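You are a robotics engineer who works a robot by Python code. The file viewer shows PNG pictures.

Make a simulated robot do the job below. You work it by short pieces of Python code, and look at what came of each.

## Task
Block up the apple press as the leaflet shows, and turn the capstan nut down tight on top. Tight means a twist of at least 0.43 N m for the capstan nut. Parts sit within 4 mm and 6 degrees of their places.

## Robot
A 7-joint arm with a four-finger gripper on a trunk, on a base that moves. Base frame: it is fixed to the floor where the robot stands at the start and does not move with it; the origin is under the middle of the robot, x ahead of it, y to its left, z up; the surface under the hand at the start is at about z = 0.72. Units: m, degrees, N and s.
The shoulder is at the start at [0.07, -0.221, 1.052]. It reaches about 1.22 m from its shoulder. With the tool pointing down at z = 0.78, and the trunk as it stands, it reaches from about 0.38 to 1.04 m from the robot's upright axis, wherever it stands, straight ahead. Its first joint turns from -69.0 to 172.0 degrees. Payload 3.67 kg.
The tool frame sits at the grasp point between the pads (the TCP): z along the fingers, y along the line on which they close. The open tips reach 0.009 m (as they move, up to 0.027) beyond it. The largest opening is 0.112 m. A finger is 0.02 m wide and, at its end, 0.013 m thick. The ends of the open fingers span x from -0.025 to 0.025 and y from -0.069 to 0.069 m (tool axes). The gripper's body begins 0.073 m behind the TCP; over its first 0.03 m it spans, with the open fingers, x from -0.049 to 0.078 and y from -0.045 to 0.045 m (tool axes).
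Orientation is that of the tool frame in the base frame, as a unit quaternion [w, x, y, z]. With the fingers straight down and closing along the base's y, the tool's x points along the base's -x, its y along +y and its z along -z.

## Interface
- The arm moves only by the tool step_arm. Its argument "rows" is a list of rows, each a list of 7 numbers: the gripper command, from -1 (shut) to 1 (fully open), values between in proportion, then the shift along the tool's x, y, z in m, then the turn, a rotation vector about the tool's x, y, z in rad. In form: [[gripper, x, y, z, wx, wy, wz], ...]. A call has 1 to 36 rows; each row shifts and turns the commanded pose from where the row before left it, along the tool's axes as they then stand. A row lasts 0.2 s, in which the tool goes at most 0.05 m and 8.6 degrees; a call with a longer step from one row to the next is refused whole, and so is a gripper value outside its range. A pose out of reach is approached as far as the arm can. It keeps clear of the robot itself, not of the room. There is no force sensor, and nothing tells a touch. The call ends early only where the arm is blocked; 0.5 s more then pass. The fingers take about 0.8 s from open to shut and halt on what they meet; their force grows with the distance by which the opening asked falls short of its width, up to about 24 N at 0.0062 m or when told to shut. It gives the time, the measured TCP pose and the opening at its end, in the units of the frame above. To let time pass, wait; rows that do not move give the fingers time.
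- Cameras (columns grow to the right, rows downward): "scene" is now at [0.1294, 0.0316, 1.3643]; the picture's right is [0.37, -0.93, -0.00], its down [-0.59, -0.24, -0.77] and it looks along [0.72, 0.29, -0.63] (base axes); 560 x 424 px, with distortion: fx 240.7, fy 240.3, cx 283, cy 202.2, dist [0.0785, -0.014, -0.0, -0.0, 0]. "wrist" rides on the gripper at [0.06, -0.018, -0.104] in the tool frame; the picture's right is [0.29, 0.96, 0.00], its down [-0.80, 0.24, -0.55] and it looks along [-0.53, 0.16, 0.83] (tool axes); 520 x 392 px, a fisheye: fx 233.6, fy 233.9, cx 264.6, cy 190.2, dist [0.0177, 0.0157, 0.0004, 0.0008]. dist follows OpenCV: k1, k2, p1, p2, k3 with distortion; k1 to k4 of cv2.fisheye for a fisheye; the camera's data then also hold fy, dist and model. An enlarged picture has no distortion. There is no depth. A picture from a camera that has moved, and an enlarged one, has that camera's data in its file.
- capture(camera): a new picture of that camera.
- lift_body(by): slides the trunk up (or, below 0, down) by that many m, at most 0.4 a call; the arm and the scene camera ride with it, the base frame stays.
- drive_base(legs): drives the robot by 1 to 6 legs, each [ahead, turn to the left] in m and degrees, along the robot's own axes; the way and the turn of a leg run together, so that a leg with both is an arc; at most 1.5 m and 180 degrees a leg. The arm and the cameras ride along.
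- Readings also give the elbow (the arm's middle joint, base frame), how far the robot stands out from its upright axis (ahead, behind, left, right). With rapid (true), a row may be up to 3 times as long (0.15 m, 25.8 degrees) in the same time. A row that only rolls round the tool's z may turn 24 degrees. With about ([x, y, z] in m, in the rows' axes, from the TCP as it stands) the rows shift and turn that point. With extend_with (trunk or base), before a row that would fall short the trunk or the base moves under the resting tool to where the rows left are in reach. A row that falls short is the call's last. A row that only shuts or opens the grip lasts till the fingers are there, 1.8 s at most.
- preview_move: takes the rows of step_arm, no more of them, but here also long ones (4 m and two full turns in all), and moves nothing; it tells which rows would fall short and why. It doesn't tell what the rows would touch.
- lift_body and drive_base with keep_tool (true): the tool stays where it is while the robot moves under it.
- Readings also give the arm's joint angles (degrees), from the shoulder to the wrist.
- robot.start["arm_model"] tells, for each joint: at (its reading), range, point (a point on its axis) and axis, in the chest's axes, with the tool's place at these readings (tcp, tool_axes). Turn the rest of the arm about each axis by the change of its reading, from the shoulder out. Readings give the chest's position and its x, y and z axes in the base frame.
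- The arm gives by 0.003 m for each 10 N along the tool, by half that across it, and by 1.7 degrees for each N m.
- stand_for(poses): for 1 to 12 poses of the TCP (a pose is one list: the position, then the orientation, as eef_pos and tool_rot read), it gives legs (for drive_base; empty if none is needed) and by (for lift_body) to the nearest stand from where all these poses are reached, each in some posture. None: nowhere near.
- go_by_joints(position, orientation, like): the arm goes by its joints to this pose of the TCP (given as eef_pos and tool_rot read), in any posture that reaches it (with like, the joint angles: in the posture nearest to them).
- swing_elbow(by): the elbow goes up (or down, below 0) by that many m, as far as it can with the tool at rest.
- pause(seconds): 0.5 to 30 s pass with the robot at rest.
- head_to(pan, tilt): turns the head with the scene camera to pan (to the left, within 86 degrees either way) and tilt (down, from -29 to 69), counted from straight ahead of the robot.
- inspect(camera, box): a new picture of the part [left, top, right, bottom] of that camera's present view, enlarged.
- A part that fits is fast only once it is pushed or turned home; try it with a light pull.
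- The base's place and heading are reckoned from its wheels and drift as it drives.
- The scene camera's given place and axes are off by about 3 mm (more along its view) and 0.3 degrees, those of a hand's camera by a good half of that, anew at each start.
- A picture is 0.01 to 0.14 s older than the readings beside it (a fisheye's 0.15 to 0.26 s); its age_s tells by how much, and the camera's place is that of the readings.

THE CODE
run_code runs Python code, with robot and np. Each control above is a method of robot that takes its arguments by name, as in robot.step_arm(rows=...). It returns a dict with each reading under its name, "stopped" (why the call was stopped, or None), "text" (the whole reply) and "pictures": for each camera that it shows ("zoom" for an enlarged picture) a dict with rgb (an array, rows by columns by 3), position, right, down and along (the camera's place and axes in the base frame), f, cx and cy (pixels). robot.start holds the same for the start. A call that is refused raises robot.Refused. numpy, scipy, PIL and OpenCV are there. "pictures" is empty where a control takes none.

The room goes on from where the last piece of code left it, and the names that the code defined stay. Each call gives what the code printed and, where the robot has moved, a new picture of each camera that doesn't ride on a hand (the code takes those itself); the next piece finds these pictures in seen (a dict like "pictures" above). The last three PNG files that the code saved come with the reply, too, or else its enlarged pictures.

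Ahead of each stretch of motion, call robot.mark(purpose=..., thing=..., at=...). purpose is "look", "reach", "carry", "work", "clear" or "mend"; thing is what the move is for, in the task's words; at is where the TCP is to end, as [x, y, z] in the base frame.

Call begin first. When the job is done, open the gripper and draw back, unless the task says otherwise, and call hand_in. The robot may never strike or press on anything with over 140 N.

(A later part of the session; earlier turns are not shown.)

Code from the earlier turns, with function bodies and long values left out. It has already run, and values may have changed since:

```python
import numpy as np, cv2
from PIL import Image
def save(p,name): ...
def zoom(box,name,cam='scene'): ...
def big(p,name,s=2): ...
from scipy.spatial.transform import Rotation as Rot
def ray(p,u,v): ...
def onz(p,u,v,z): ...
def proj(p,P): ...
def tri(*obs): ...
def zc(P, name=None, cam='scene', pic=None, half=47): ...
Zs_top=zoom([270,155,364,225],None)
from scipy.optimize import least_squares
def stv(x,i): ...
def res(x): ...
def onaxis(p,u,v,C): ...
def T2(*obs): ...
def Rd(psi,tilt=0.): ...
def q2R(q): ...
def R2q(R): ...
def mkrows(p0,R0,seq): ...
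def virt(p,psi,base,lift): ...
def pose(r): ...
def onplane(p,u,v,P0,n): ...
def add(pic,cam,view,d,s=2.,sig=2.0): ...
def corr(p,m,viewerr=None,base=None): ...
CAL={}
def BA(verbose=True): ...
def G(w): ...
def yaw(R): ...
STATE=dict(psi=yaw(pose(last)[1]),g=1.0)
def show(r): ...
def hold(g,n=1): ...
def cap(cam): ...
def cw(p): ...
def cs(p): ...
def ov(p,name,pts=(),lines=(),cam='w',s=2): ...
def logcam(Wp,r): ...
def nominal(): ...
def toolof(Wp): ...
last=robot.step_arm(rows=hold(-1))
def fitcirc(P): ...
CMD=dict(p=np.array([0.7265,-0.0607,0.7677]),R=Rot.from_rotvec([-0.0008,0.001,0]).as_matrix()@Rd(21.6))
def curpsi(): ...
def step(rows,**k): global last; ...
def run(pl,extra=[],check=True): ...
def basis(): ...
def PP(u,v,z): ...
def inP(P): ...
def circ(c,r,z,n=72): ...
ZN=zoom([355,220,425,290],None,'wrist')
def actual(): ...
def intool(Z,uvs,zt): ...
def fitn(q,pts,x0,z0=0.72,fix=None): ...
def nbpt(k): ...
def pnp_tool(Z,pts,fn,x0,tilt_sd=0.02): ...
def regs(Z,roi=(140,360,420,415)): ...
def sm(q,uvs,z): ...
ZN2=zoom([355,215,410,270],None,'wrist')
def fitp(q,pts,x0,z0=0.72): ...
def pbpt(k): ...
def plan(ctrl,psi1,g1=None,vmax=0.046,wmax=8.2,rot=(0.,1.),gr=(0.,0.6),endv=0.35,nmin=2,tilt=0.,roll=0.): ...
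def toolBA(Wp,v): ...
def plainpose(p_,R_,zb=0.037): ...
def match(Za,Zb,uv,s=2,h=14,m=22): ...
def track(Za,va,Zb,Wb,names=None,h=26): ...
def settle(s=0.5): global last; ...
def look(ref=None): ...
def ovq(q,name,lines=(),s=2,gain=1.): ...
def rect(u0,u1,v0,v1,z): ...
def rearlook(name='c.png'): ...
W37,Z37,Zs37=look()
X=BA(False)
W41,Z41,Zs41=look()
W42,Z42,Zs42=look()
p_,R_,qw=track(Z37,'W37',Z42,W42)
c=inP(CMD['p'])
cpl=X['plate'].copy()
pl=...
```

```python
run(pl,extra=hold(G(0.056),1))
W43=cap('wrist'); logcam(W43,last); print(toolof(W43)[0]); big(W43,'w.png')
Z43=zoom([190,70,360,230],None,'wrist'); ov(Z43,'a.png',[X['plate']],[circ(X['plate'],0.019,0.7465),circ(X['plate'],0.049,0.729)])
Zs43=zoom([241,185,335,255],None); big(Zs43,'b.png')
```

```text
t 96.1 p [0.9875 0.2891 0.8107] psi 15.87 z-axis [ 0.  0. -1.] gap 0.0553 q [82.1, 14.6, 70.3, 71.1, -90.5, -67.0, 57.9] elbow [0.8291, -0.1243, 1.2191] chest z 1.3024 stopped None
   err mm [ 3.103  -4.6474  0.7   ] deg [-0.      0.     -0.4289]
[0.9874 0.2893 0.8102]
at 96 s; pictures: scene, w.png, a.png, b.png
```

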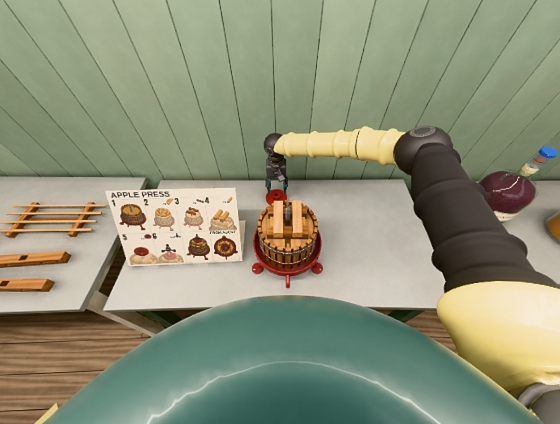

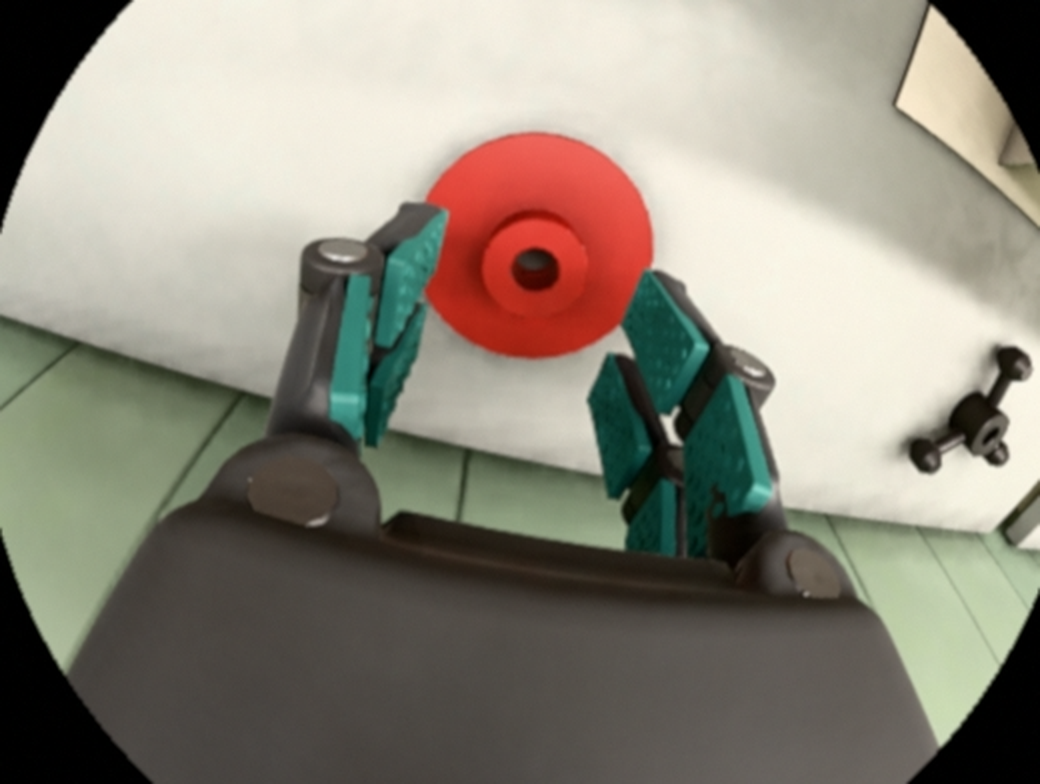

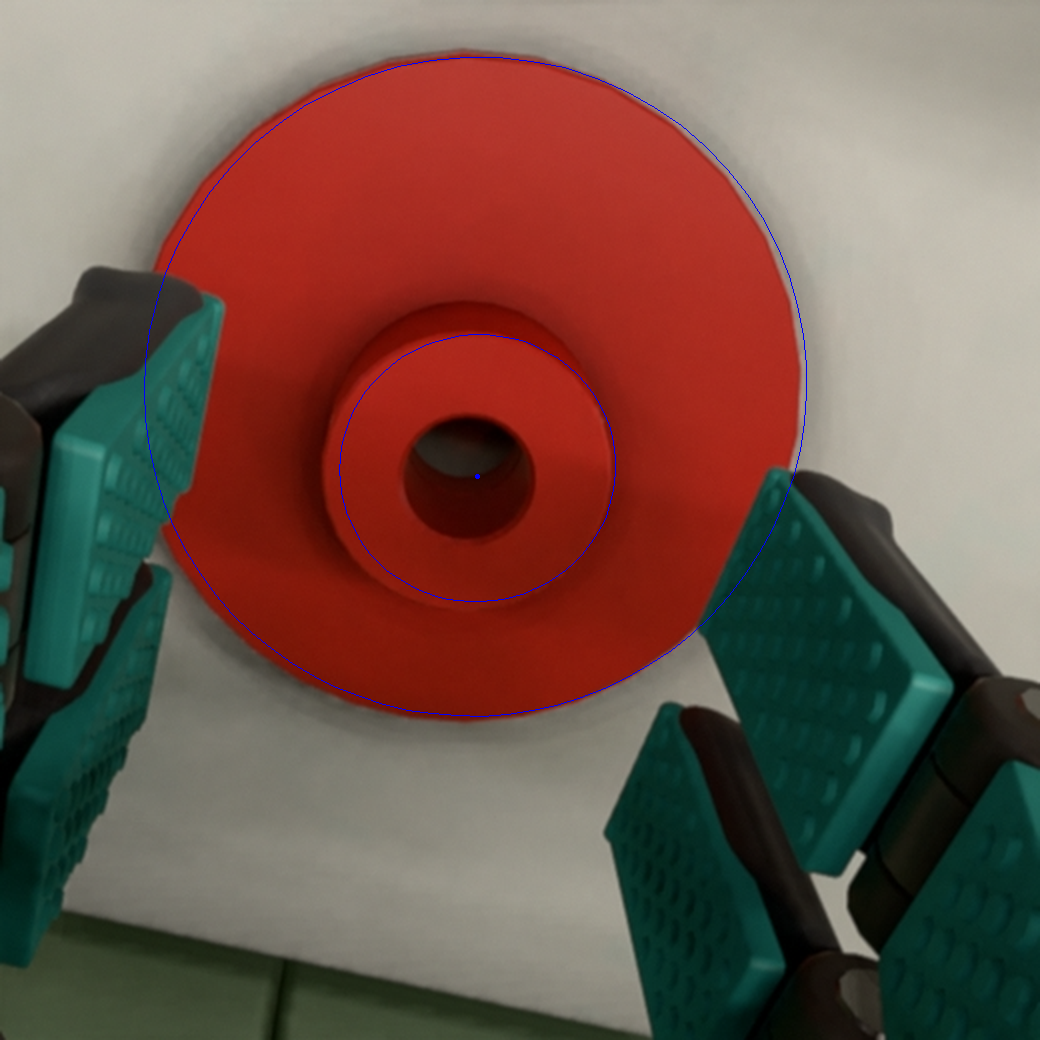

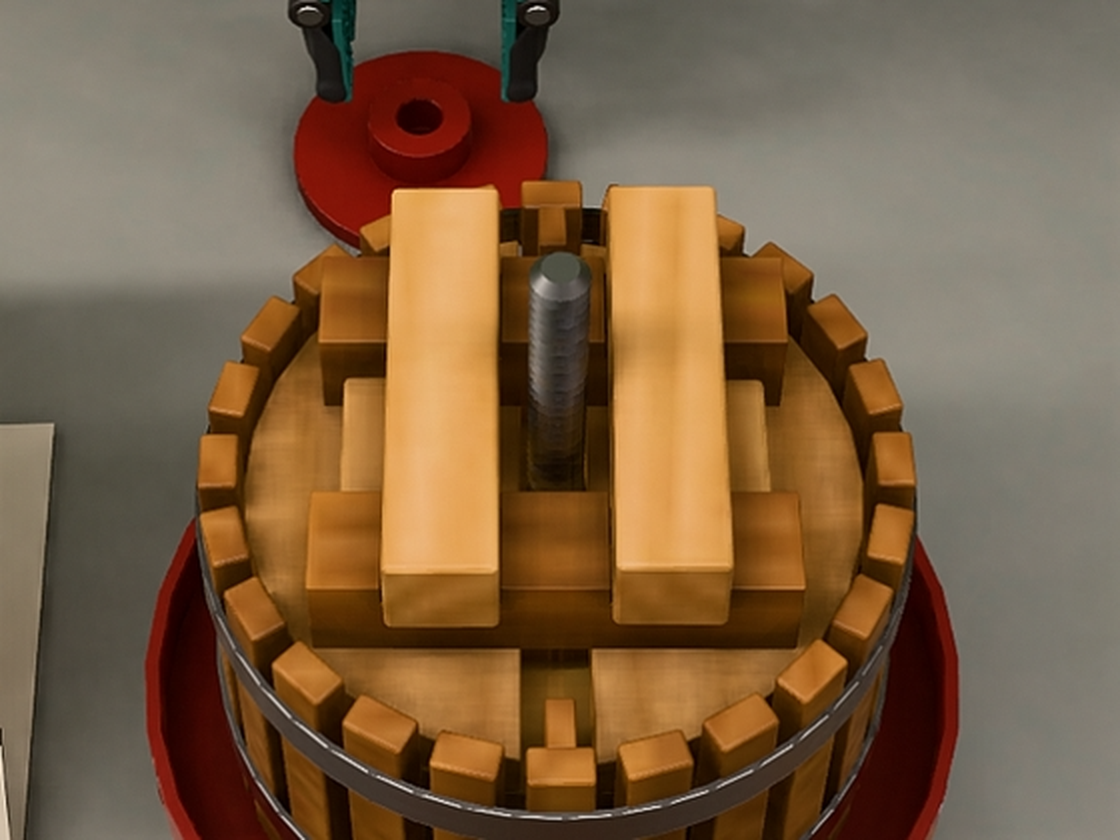

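```python
def fitrings(q,rings,x0,prior):
    # x: cx,cy, then named values
    names=list(x0)
    def f(x):
        v=dict(zip(names,x)); r=[]
        for rn,zn,uvs in rings:
            rr=v.get(rn,rn); zz=v.get(zn,zn)
            for u,w in uvs: P=onz(q,u/2,w/2,zz); r.append((np.hypot(P[0]-v['x'],P[1]-v['y'])-rr)/0.0003)
        return np.array(r+[(v[k]-x0[k])/s for k,s in prior.items()])
    o=least_squares(f,list(x0.values()),x_scale=0.001); v=dict(zip(names,o.x)); print({k:round(float(a),4) for k,a in v.items()},'rms %.2f'%np.std(o.fun)); return v
PL=fitrings(cw(Z43),[('R','z1',[(800,372),(767,240),(672,125),(538,62),(385,66),(255,133),(165,245),(168,543),(270,660),(395,714),(540,710),(660,660)]),
 ('rb','z2',[(323,470),(614,470),(470,608),(468,329),(365,370),(572,372),(365,565),(572,568)]),
 ('rb','z1',[(465,300),(395,319),(535,320)]),
 ('rh','z2',[(403,477),(535,477),(469,414),(469,541)]),
 ('rh',0.72,[(467,477),(425,461),(505,462)])],dict(x=0.984,y=0.293,R=0.05,rb=0.02,rh=0.009,z1=0.729,z2=0.7465),dict(z2=0.002))
ZN3=zoom([445,160,520,245],None,'wrist'); ovq(cw(ZN3),'a.png',gain=1.5)
```

```text
{'x': 0.9857, 'y': 0.293, 'R': 0.0497, 'rb': 0.02, 'rh': 0.0092, 'z1': 0.7283, 'z2': 0.7455} rms 0.59
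at 96 s; pictures: a.png
```

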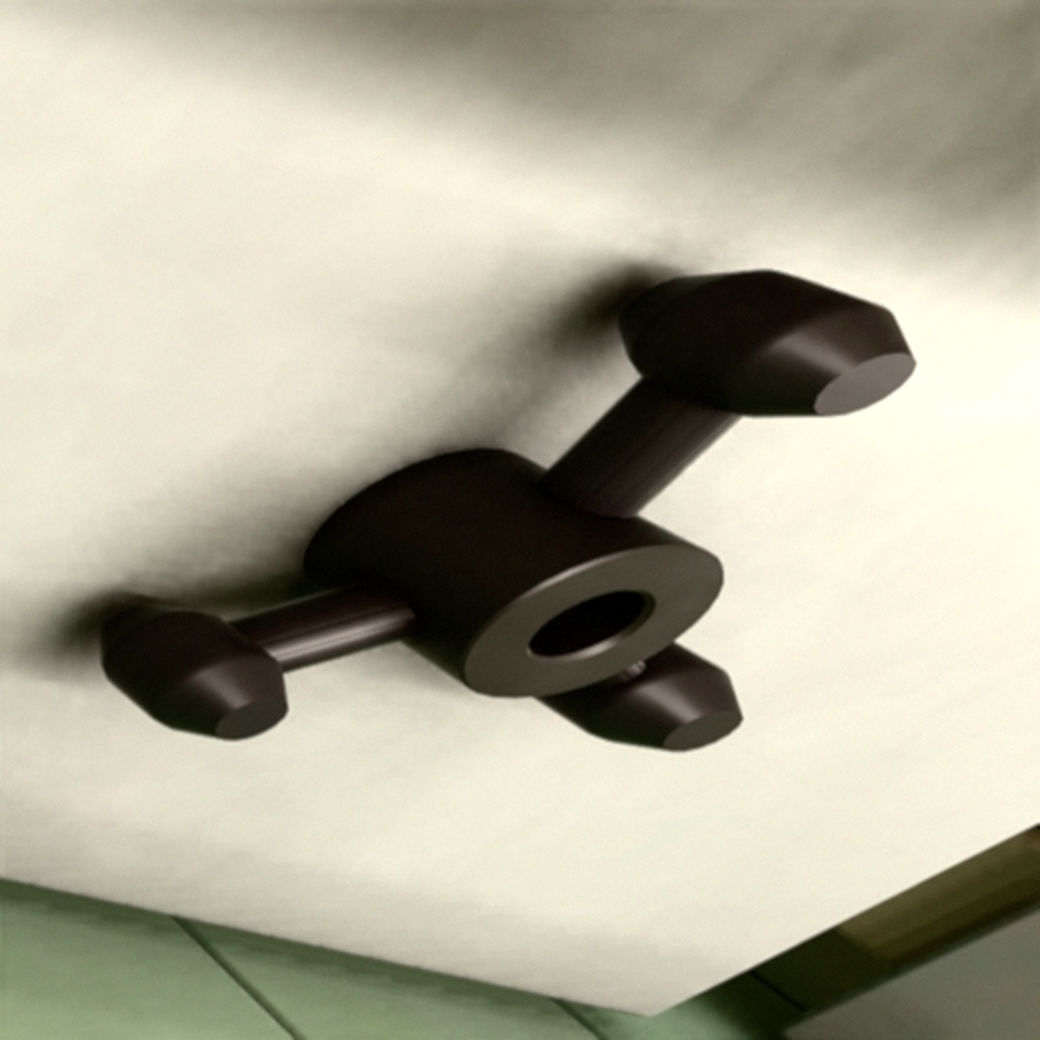

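```python
add(ZN3,'w','W43',{'nut':(591,624),'kA':(865,383),'kB':(703,731)},sig=4); add(ZN2,'w','W16',{'nut':(494,549),'kA':(610,322),'kB':(700,662)},sig=4); add(ZN,'w','W4',{'kA':(533,401)},sig=4)
add(Z43,'w','W43',{'plate':(469,477)})
X=BA(False); print(X['nut'],X['kA'],X['kB'],X['plate'],CAL['ve']['W43'])
qn=corr(ZN3,CAL['mw'],CAL['ve']['W43']); kC=onz(qn,250/2,720/2,0.5*(X['kA'][2]+X['kB'][2])); print(kC)
for k in (X['kA'],X['kB'],kC): d=k-X['nut']; print(np.hypot(d[0],d[1]),np.degrees(np.arctan2(d[1],d[0])))
e=0.5*(actual()+toolof(W43)[0])-CMD['p']
t=np.array([PL['x'],PL['y'],0.7578])-np.array([0.75,0.75,0.4])*e
run(plan([[t[0],t[1],0.785],t],16.3,G(0.054),vmax=0.022))
print(actual()-[PL['x'],PL['y'],0.7575])
step(hold(-1,2))
W44=cap('wrist'); logcam(W44,last); print(toolof(W44)[0])
Z44=zoom([170,60,390,260],None,'wrist'); big(Z44,'a.png')
```

```text
[0.8934 0.6112 0.7496] [0.849  0.5839 0.75  ] [0.8932 0.6627 0.75  ] [0.9851 0.2935 0.7459] [-0.0001  0.0003  0.0002  0.0005  0.0001 -0.0001]
[0.939  0.5849 0.75  ]
0.052041478205734674 -148.4354856633004
0.051566461904959365 90.1757652716926
0.0525894106046632 -29.91050094850869
t 97.3 p [0.9844 0.2949 0.7571] psi 15.87 z-axis [ 0.0059  0.0008 -1.    ] gap 0.0538 q [78.8, 12.5, 68.8, 67.2, -91.7, -64.0, 57.2] elbow [0.8213, -0.1078, 1.1867] chest z 1.302 stopped None
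   err mm [ 1.0331 -1.5199 -0.52  ] deg [ 0.0488 -0.3404 -0.4289]
[-0.0013  0.0019 -0.0004]
t 98.3 p [0.9843 0.2935 0.7589] psi 15.87 z-axis [ 0.0057  0.0028 -1.    ] gap 0.0376 q [79.0, 12.6, 68.7, 67.4, -91.7, -63.9, 57.3] elbow [0.8232, -0.1055, 1.1953] chest z 1.302 stopped None
   err mm [ 0.9331 -2.9199  1.28  ] deg [ 0.1622 -0.3242 -0.4289]
[0.9842 0.2931 0.7583]
at 98 s; pictures: scene, a.png
```

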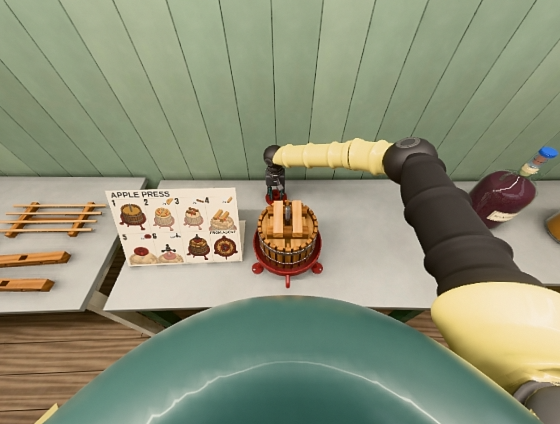

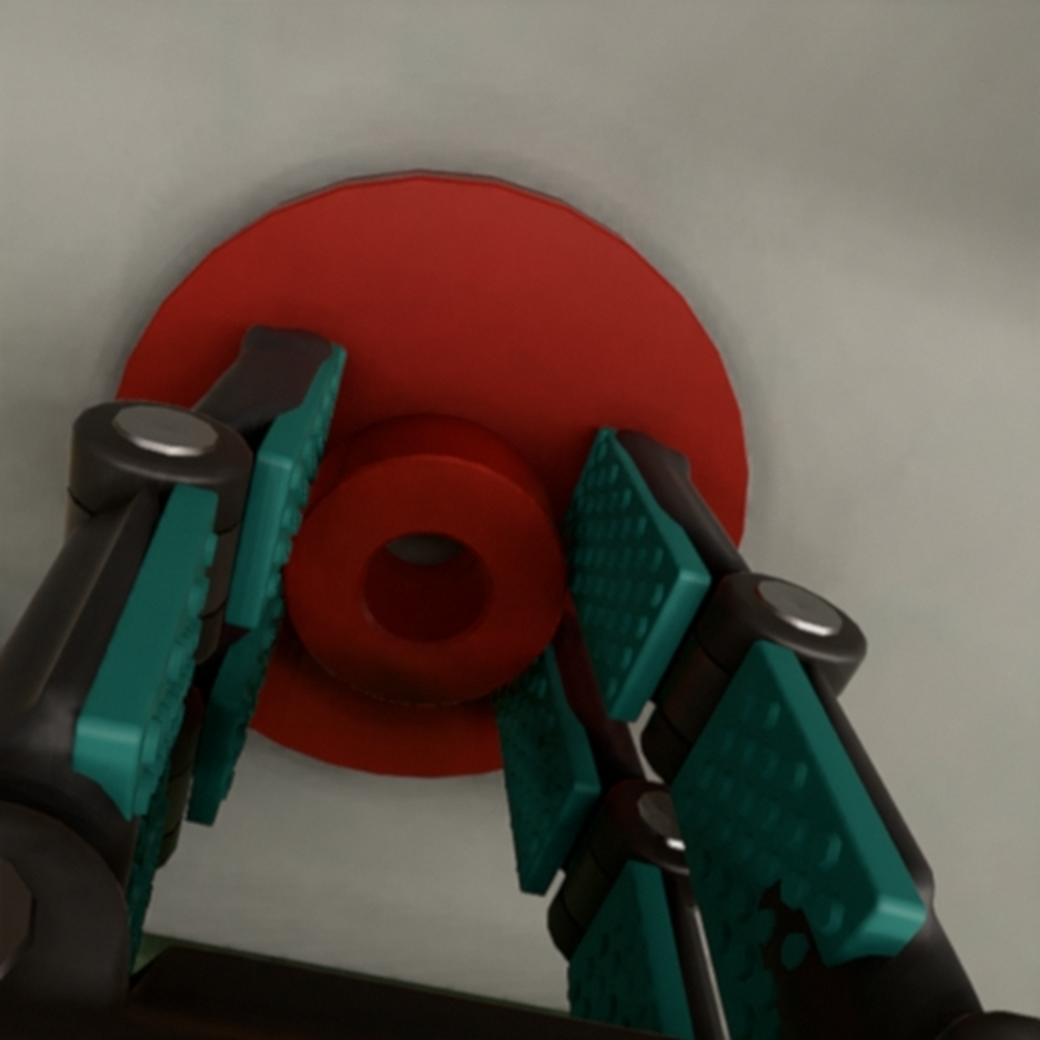

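```python
def toolcam(Z):
    """the corrected wrist camera in a frame fixed to the tool, z up (x,-y,-z of the tool)"""
    p_,R_=toolof(Z); q=cw(Z); M=np.diag([1.,-1,-1])@R_.T
    q['position']=M@(q['position']-p_)
    for k in('right','down','along'): q[k]=M@q[k]
    return q
IP=fitrings(toolcam(Z44),[(0.0497,'z1',[(748,470),(723,360),(630,245),(500,183),(343,184),(212,250),(137,350),(370,773),(440,777),(270,738)]),
 (0.02,'z2',[(425,455),(330,490),(520,490),(425,705),(330,670),(520,672)]),
 (0.0092,'z2',[(362,588),(493,588),(427,532),(427,643)])],dict(x=0,y=0,z1=-0.03,z2=-0.0125),dict(z2=0.002))
CMD['p']=CMD['p']+np.array([0.001,-0.0012,0.0003]); CMD['R']=Rot.from_rotvec(np.radians([0.05,-0.1,-0.2])).as_matrix()@CMD['R']
zb=-IP['z1']+0.0083; print('bottom below TCP',zb)
robot.mark(purpose='carry',thing='red plate',at=list(PP(IP['x'],IP['y'],0.976+zb)))
p=CMD['p']; ST=X['screwtop']; zh=ST[2]+zb+0.007
tg=PP(IP['x'],IP['y'],zh)
pl=plan([[p[0],p[1],0.85],[p[0],p[1],1.08],PP(0.12,0.02,1.12),PP(0,0,1.115),tg+[0,0,0.015],tg],16.3,endv=0.2)
for P_,R,g in pl['seq']: print(inP(P_),round(yaw(R),1))
```

```text
{'x': 0.0, 'y': -0.0003, 'z1': -0.0305, 'z2': -0.012} rms 0.85
bottom below TCP 0.038756953928286535
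[0.2797 0.0481 0.7818] 16.1
[0.2797 0.0481 0.8253] 16.1
[0.2797 0.0481 0.8688] 16.1
[0.2797 0.0481 0.9123] 16.1
[0.2797 0.0481 0.9558] 16.2
[0.2777 0.0477 0.9993] 16.2
[0.2671 0.0459 1.0413] 16.2
[0.2433 0.0417 1.077 ] 16.2
[0.2063 0.0352 1.0982] 16.2
[0.1645 0.0279 1.1079] 16.2
[0.1222 0.0205 1.1147] 16.2
[0.0794 0.0133 1.1177] 16.3
[0.0366 0.0061 1.1157] 16.3
[ 0.     -0.0001  1.0985] 16.3
[ 0.     -0.0003  1.0746] 16.3
[ 0.     -0.0003  1.0659] 16.3
at 98 s; pictures: none, as the robot has not moved
```

```python
run(pl,extra=hold(-1,2))
W45=cap('wrist'); logcam(W45,last); print(inP(actual()),inP(toolof(W45)[0]))
Z45=zoom([170,30,390,260],None,'wrist'); ov(Z45,'a.png',[stv(CAL['bk'],i) for i in range(24)]+[X['screwtop']])
Zs45=zoom([241,175,335,245],None); ov(Zs45,'b.png',[X['screwtop']],cam='s')
```

```text
t 102.3 p [0.7312 0.1698 1.0628] psi 16.32 z-axis [-0.0017 -0.0023 -1.    ] gap 0.0376 q [102.0, 33.2, 74.9, 123.9, -86.1, -77.6, 88.4] elbow [0.8166, -0.2917, 1.3856] chest z 1.302 stopped None
   err mm [ 1.7476 -0.5548 -3.0608] deg [-0.1297  0.0972  0.025 ]
[ 0.0015 -0.0013  1.0628] [ 0.0011 -0.0003  1.064 ]
at 102 s; pictures: scene, a.png, b.png
```

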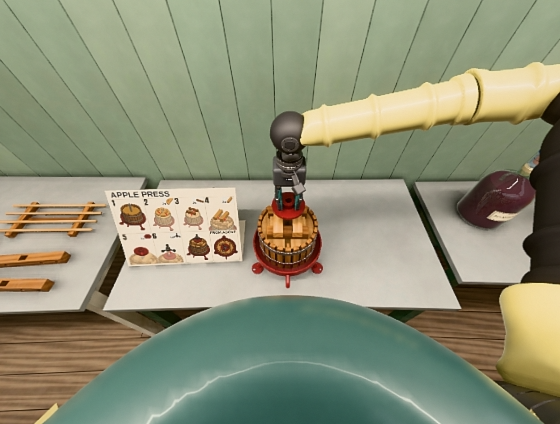

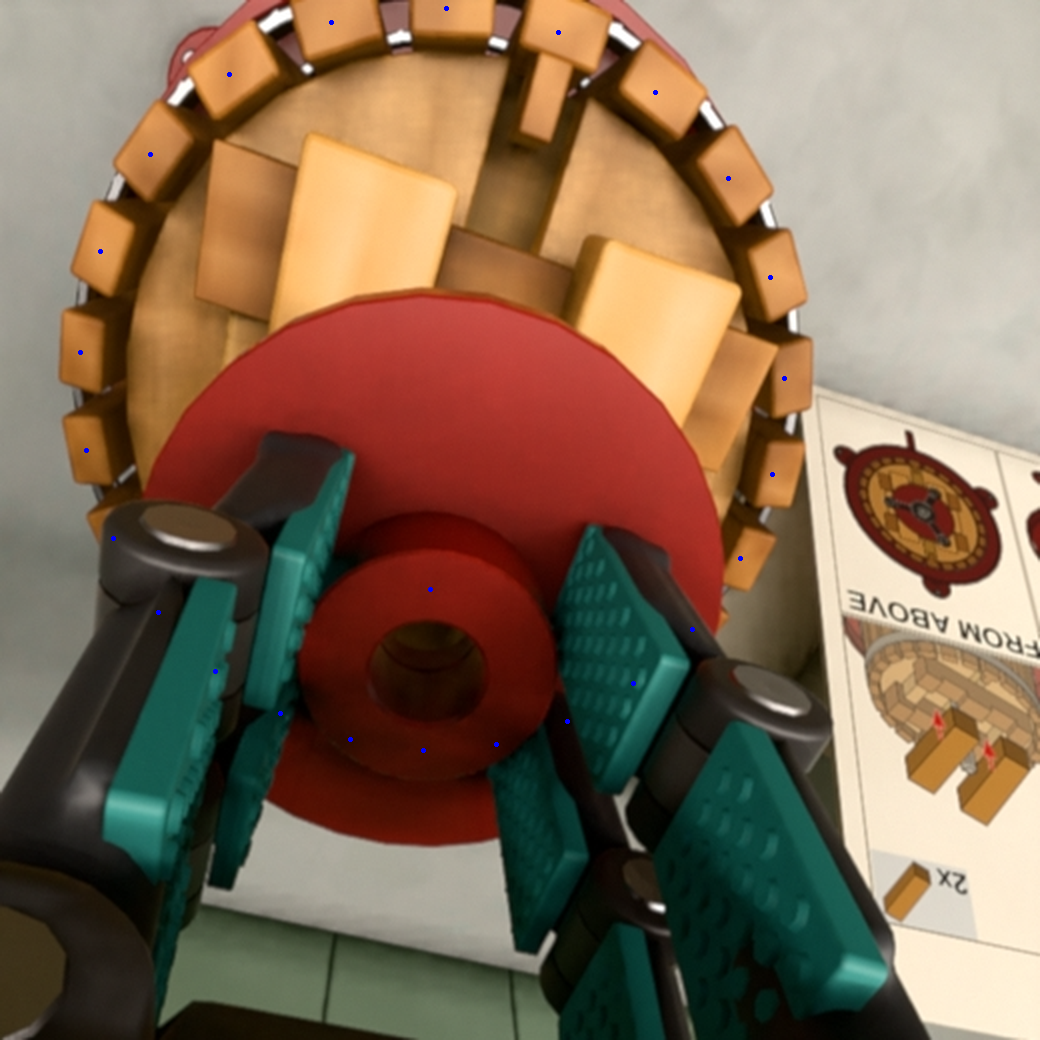

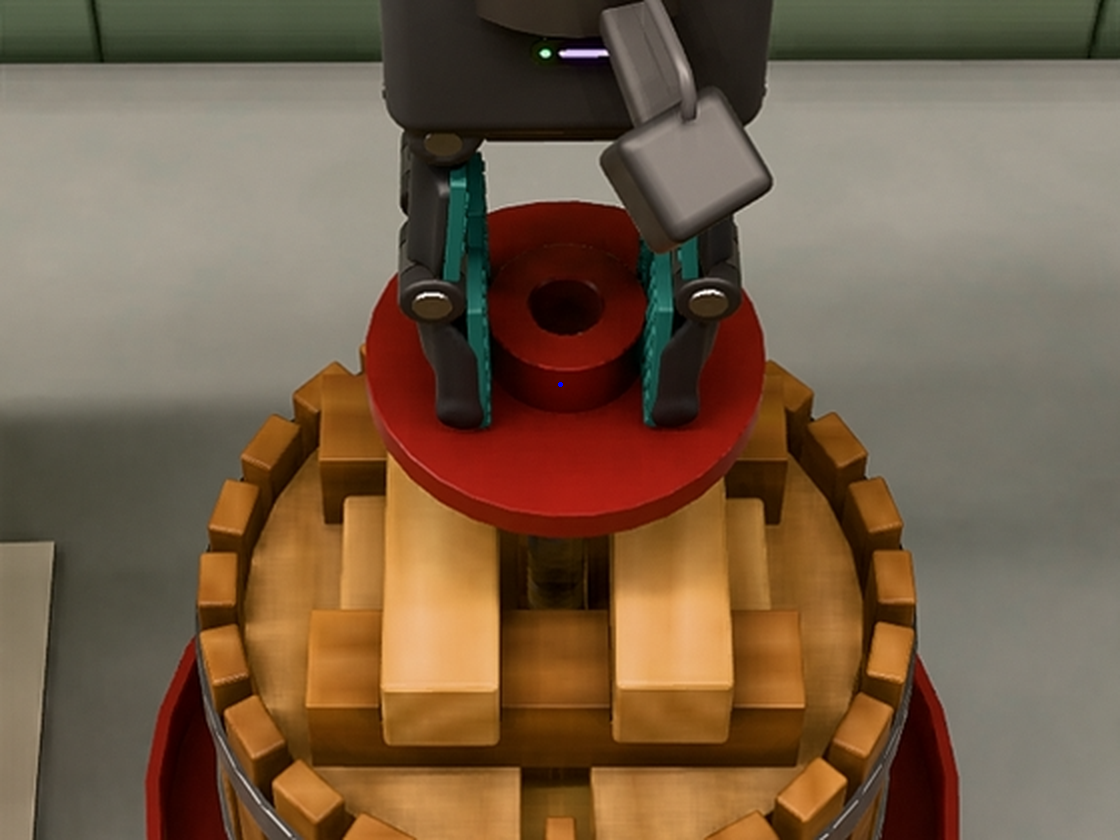

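```python
add(Z45,'w','W45',{('st',23):(662,90),('st',22):(734,176),('st',21):(778,275),('st',20):(790,376),('st',19):(779,472),('st',3):(235,70),('st',4):(155,151),('st',5):(105,247),('st',6):(84,349),('st',7):(90,447),'hole45':(428,671)},sig=3)
add(Zs45,'s','S45',{('st',18):(219,578),('st',19):(225,654),('st',17):(235,506),('st',16):(272,441),('st',6):(894,576),('st',5):(890,652),('st',7):(874,503),('st',8):(835,440),'hole45':(567,307)})
X=BA(False); print(CAL['bk'],CAL['ve']['W45'],inP(X['hole45']),inP(X['screwtop']))
p_,R_=toolBA(W45,'W45'); print(inP(p_+R_@[IP['x'],-IP['y'],0.012]),inP(p_+R_@[IP['x'],-IP['y'],zb]))
```

```text
[0.7293 0.1707 0.9319 0.0935 0.2844] [ 0.0008 -0.0005 -0.0001 -0.0003 -0.0006  0.    ] [ 0.0025 -0.001   1.0493] [ 0.0004 -0.0001  1.0201]
[ 0.0018 -0.0008  1.0519] [ 0.0017 -0.0009  1.0251]
at 102 s; pictures: none, as the robot has not moved
```

```python
c=inP(CMD['p'])
run(plan([PP(c[0]-0.0015,c[1]+0.0008,c[2]-0.002),PP(c[0]-0.0015,c[1]+0.0008,c[2]-0.005),PP(c[0]-0.0015,c[1]+0.0008,c[2]-0.02)],16.3,vmax=0.005),extra=hold(-1,1))
W46=cap('wrist'); print(inP(actual()),inP(toolof(W46)[0]))
Z46=zoom([170,30,390,260],None,'wrist'); big(Z46,'a.png')
p_,R_,qw=track(Z45,'W45',Z46,W46); print(inP(p_+R_@[IP['x'],-IP['y'],zb]))
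```

```text
t 103.7 p [0.7282 0.1708 1.0456] psi 16.32 z-axis [-0.0017 -0.0023 -1.    ] gap 0.0376 q [100.7, 33.0, 74.2, 124.0, -88.0, -76.9, 89.0] elbow [0.8172, -0.2892, 1.3755] chest z 1.3004 stopped None
   err mm [ 0.4118  0.0981 -0.2608] deg [-0.1297  0.0972  0.025 ]
[-0.001   0.0004  1.0456] [-0.0001  0.0005  1.0455]
tracked 10 rms 0.61 [ 0.0003  0.0001  0.0008 -0.     -0.0001 -0.    ]
[0.0002 0.0006 1.0076]
at 104 s; pictures: scene, a.png
```

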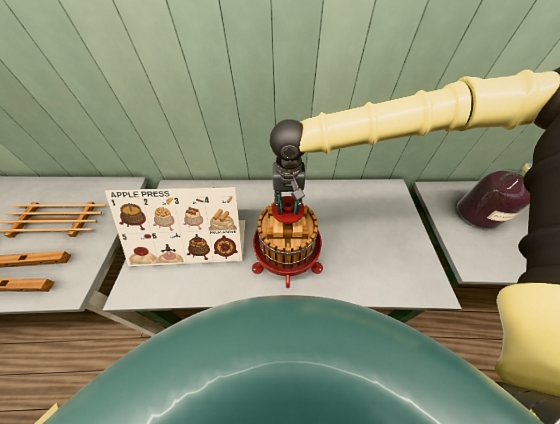

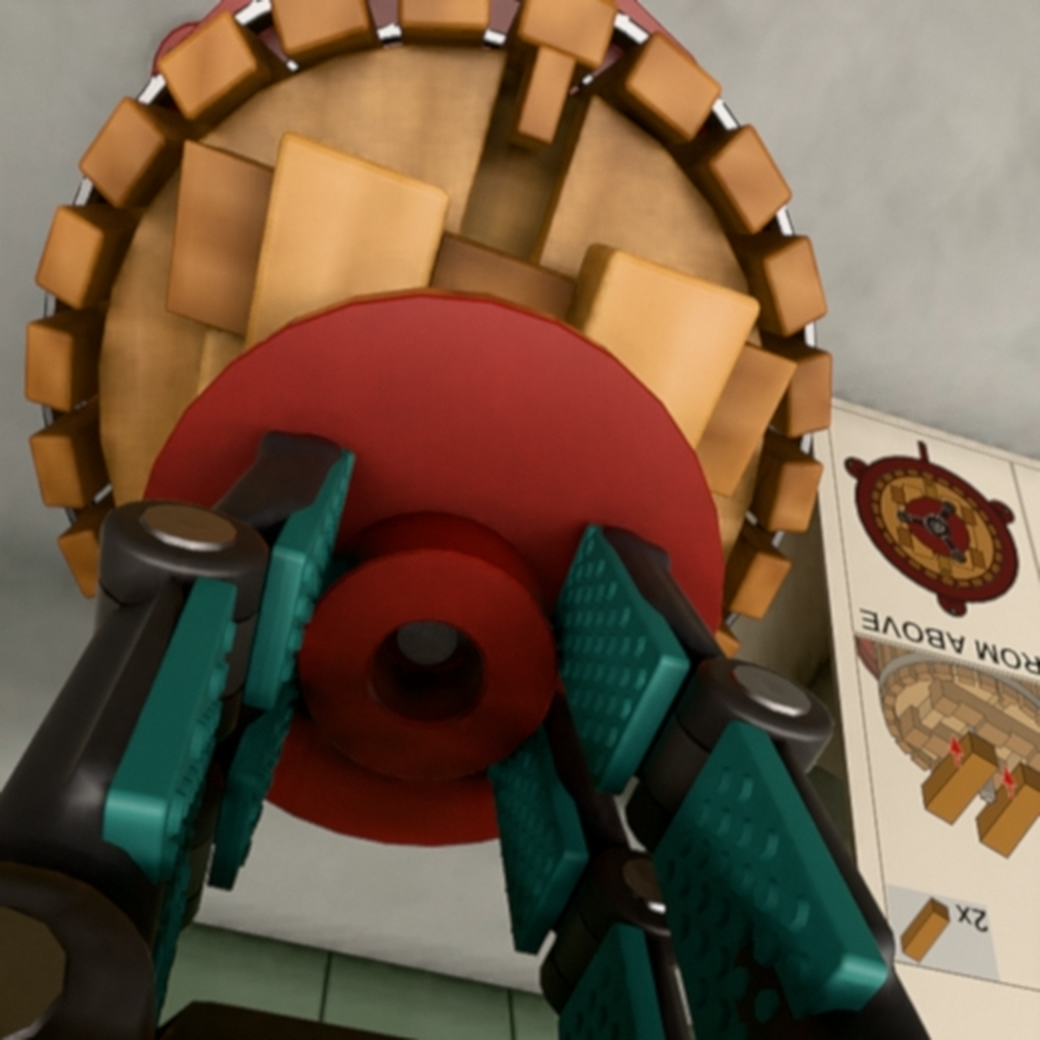

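```python
c=inP(CMD['p'])
run(plan([PP(c[0],c[1]-0.0002,1.0143)],16.3,vmax=0.009),extra=hold(-1,1))
W47=cap('wrist'); print(inP(actual()),inP(toolof(W47)[0]))
Z47=zoom([170,30,390,260],None,'wrist'); big(Z47,'a.png')
Zs47=zoom([241,175,335,245],None); big(Zs47,'b.png')
```

```text
t 105.2 p [0.7284 0.1712 1.0155] psi 16.33 z-axis [-0.002  -0.0003 -1.    ] gap 0.0376 q [98.7, 32.5, 72.6, 123.6, -90.8, -75.5, 89.5] elbow [0.822, -0.2854, 1.358] chest z 1.3 stopped None
   err mm [0.5557 0.6901 1.2   ] deg [-0.0162  0.1134  0.025 ]
[-0.0007  0.0008  1.0155] [-0.0002  0.0002  1.0168]
at 105 s; pictures: scene, a.png, b.png
```

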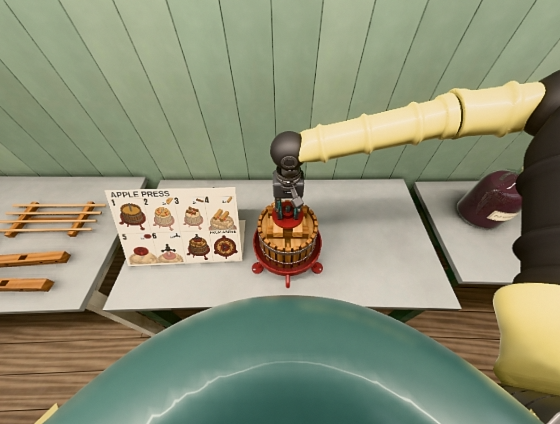

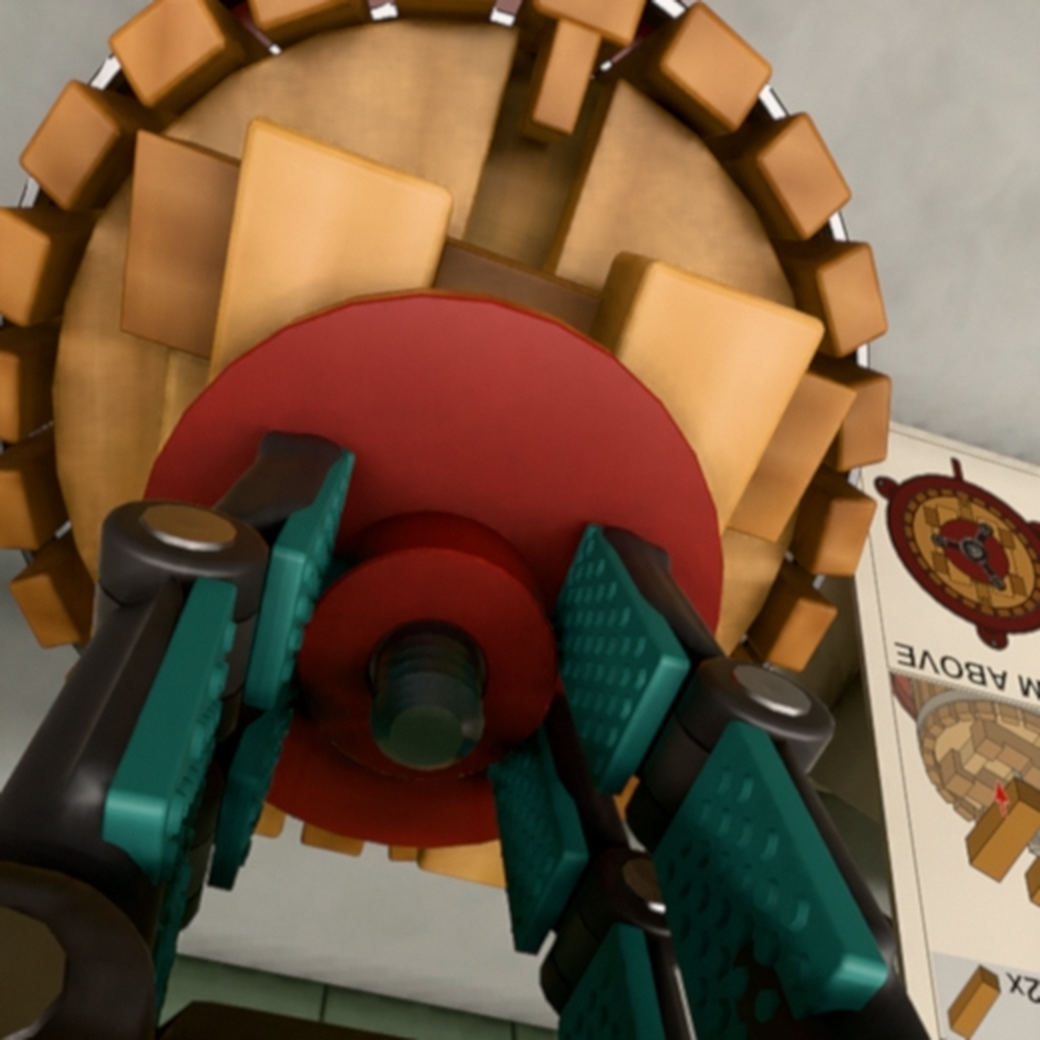

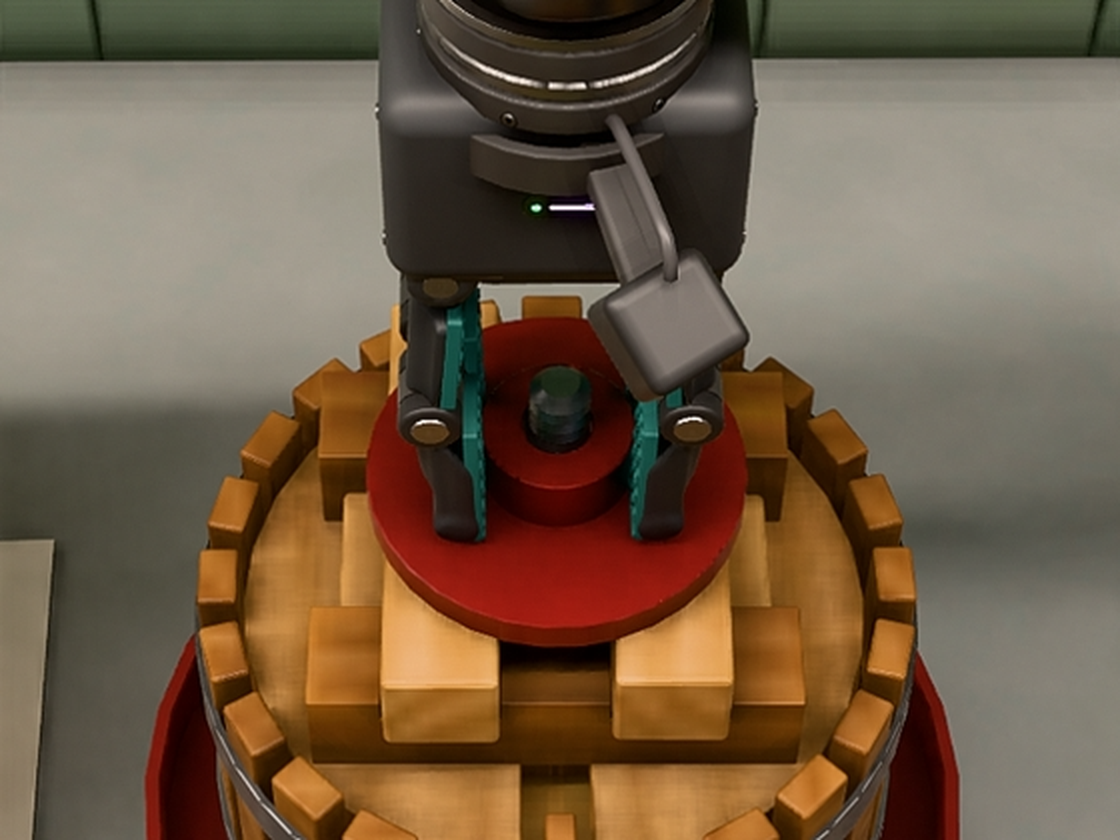

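```python
robot.mark(purpose='clear',thing='red plate',at=list(PP(0,0,1.11)))
step(hold(G(0.05)))
c=inP(CMD['p'])
run(plan([PP(c[0],c[1],1.06),PP(c[0]+0.02,c[1]+0.01,1.11)],16.3,G(0.046),gr=(0.6,1),endv=0.6))
Zs48=zoom([241,185,335,255],None); big(Zs48,'b.png')
W48=cap('wrist'); logcam(W48,last); Z48=zoom([170,30,390,260],None,'wrist'); big(Z48,'a.png')
Image.fromarray(Zs_top['rgb'][30:250,235:325]).resize((450,1100),Image.BICUBIC).save('c.png')
nut=X['nut'].copy()
print(robot.stand_for(poses=[[nut[0],nut[1],0.768]+R2q(Rd(120.5)),list(PP(0,0,1.06))+R2q(Rd(185))])['text'])
```

```text
t 105.7 p [0.7294 0.1703 1.0143] psi 16.33 z-axis [-0.002  -0.0003 -1.    ] gap 0.0499 q [98.6, 32.5, 72.5, 123.5, -90.9, -75.4, 89.5] elbow [0.8225, -0.2873, 1.3594] chest z 1.2999 stopped None
   err mm [ 1.5557 -0.2099  0.    ] deg [-0.0162  0.1134  0.025 ]
t 107.1 p [0.7457 0.1873 1.1111] psi 16.33 z-axis [-0.002  -0.0003 -1.    ] gap 0.0457 q [104.7, 32.2, 77.9, 120.9, -81.5, -80.0, 86.1] elbow [0.8144, -0.2833, 1.4096] chest z 1.3011 stopped None
   err mm [1.4641 1.5809 1.1   ] deg [-0.0162  0.1134  0.025 ]
legs: [[0.0, 45.0], [0.2121, 0.0], [0.0, -45.0]]
by: -0.2
at 107 s; pictures: scene, b.png, a.png, c.png
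```

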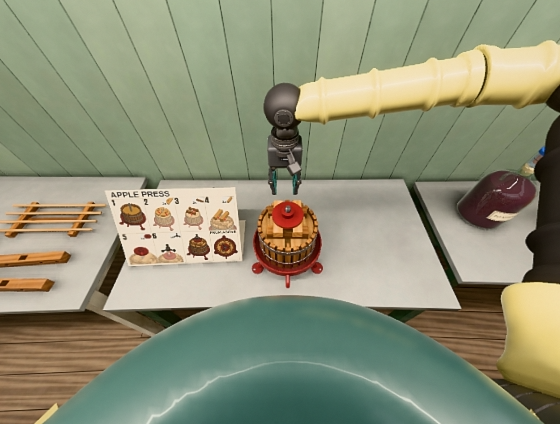

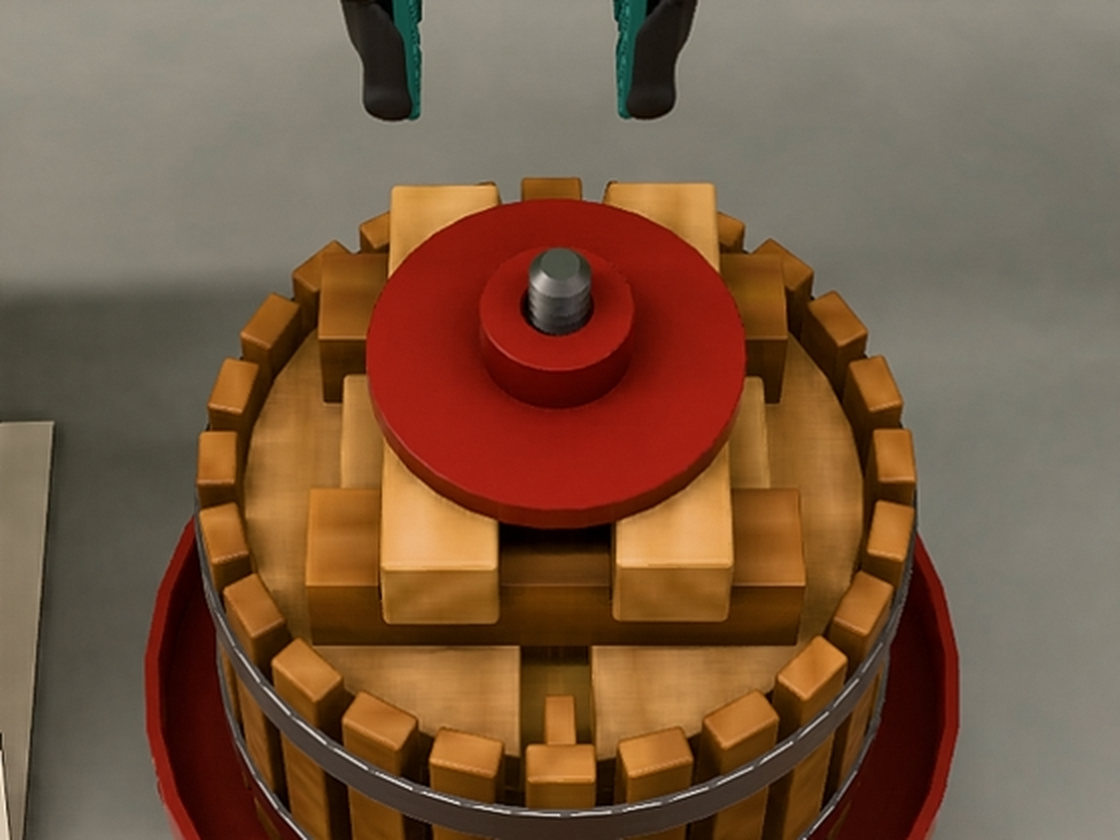

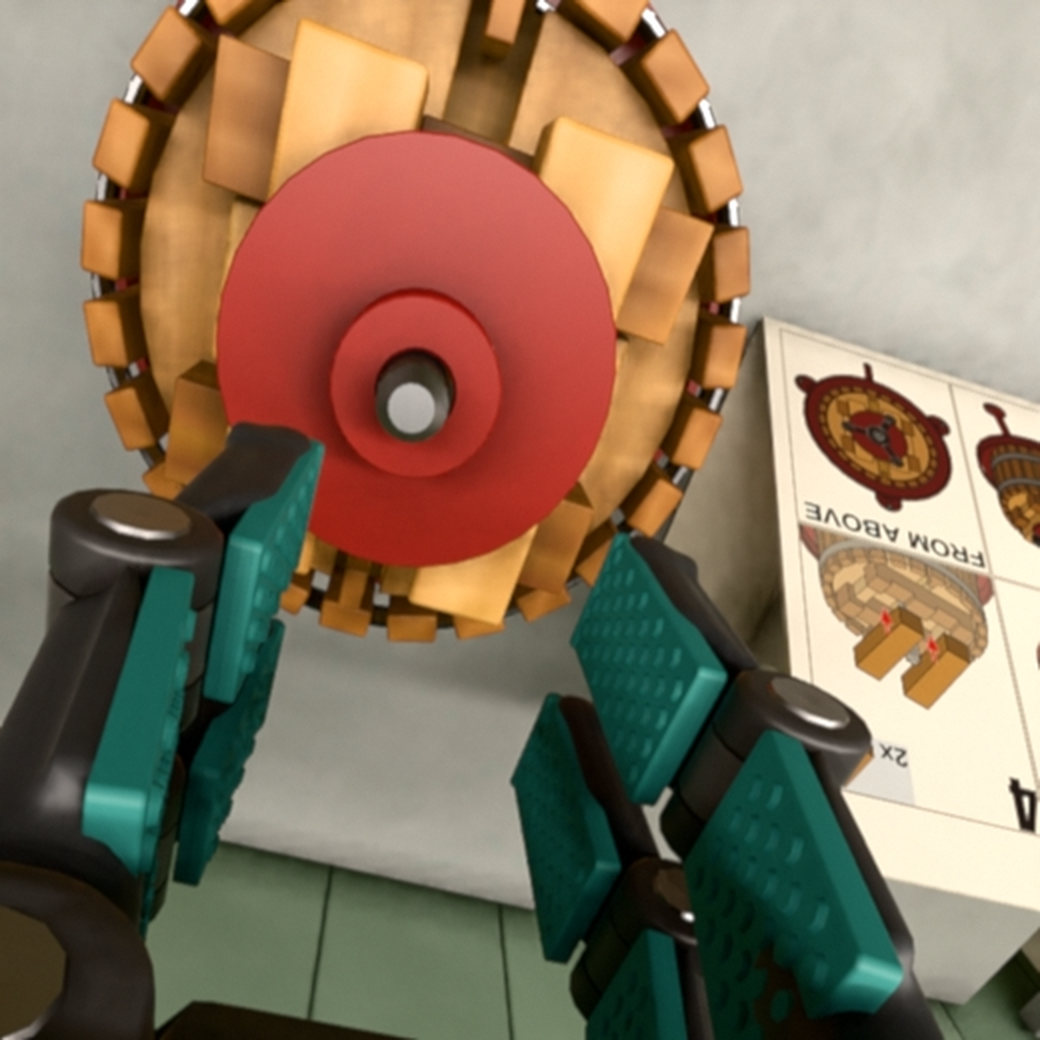

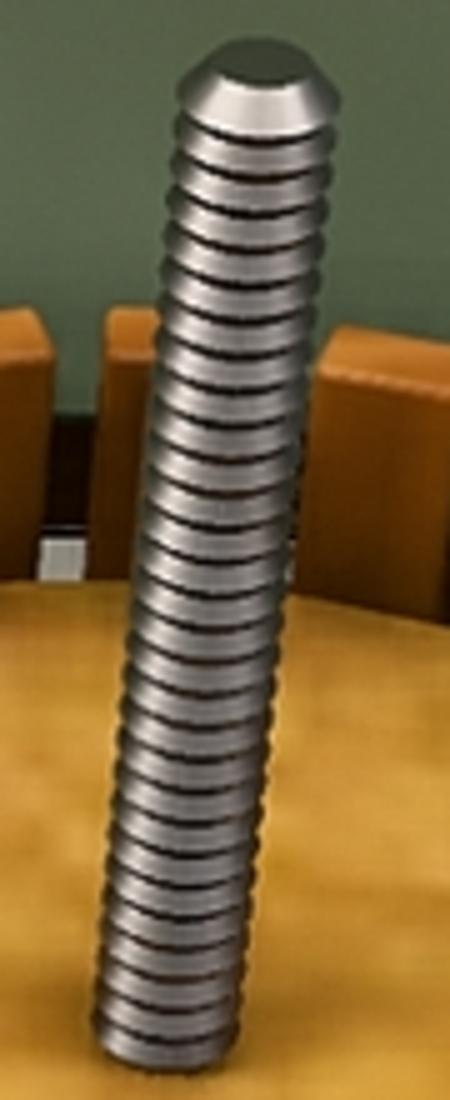

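```python
B=np.array([0.1876,0.0257,0])
def vt(p,psi,turn):
    Rb=Rot.from_euler('z',-turn,degrees=True).as_matrix(); return B+Rb@(np.array(p)-B),Rd(psi-turn),-1
for turn in (22,26):
    seq=[vt([nut[0],nut[1],1.10],80,turn),vt([nut[0],nut[1],0.95],120.5,turn),vt([nut[0],nut[1],0.765],120.5,turn),vt([nut[0],nut[1],1.1],120.5,turn),vt(PP(0,0,1.1),190,turn)]+[vt(PP(0,0,1.06),a,turn) for a in (220,200,120,40,-20,-40,-60,-80,-100,-120)]
    print(turn,robot.preview_move(rows=mkrows(CMD['p'],CMD['R'],seq))['text'])
```

```text
22 every row is in reach
26 every row is in reach
at 107 s; pictures: scene
```

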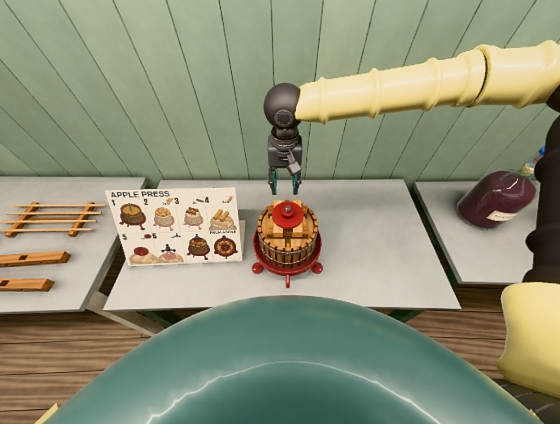

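```python
robot.mark(purpose='reach',thing='capstan nut',at=[nut[0],nut[1],0.768])
last=robot.drive_base(legs=[[0,24]]); print(last['text'])
Wt=cap('wrist')
p_,R_=pose(last); p2_,R2_=toolof(Wt)
CMD['p']=0.5*(p_+p2_); CMD['R']=Rot.from_matrix([R_,R2_]).mean().as_matrix(); STATE['psi']=yaw(CMD['R'])
p=CMD['p']
pl=plan([[0.5*(p[0]+nut[0]),0.5*(p[1]+nut[1]),1.12],[nut[0],nut[1],1.10],[nut[0],nut[1],0.93]],120.5,G(0.048),rot=(0,0.85),endv=0.5)
for P_,R,g in pl['seq']: print(inP(P_),round(yaw(R),1))
run(pl)
W49=cap('wrist'); big(W49,'w.png')
```

```text
time_s: 108.9
eef_pos: [0.6346, 0.3988, 1.1101]
tool_rot: [0.0, -0.344, 0.939, 0.001]
finger_gap: 0.0457
joint angles: [104.7, 32.2, 77.7, 120.9, -81.5, -80.0, 86.2]
elbow: [0.8868, -0.0052, 1.4082]
trunk travel left (down, up): [-0.749, 0.091]
robot x, y, heading: [0.1878, 0.0264, 39.8]
stands out: [0.629, 0.28, 0.3, 0.551]
chest position: [0.1903, 0.0261, 1.2993]
chest axes: [[0.7695, 0.6387, -0.0001], [-0.6387, 0.7695, 0.0008], [0.0006, -0.0006, 1.0]]
head pan, tilt: [0.0, 52.0]
[-0.0079  0.2534  1.112 ] 44.5
[0.0276 0.2686 1.1136] 52.3
[0.0632 0.2838 1.1147] 60.1
[0.0988 0.299  1.1152] 67.9
[0.1344 0.3142 1.1148] 75.7
[0.17   0.3294 1.1132] 83.5
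[0.2054 0.3446 1.1098] 91.3
[0.2378 0.3584 1.0948] 99.1
[0.2597 0.3678 1.0646] 106.9
[0.2718 0.373  1.0283] 114.7
[0.2782 0.3757 0.9889] 120.5
[0.2807 0.3767 0.9519] 120.5
[0.281  0.3769 0.93  ] 120.5
t 112.0 p [0.8941 0.6095 0.9294] psi 120.51 z-axis [ 0. -0. -1.] gap 0.0475 q [86.5, 15.3, 76.9, 63.8, -86.8, -76.0, -32.4] elbow [0.8427, 0.1461, 1.266] chest z 1.3058 stopped None
   err mm [ 0.7947 -1.7561 -0.6   ] deg [0.     0.     0.0102]
at 112 s; pictures: scene, w.png
```

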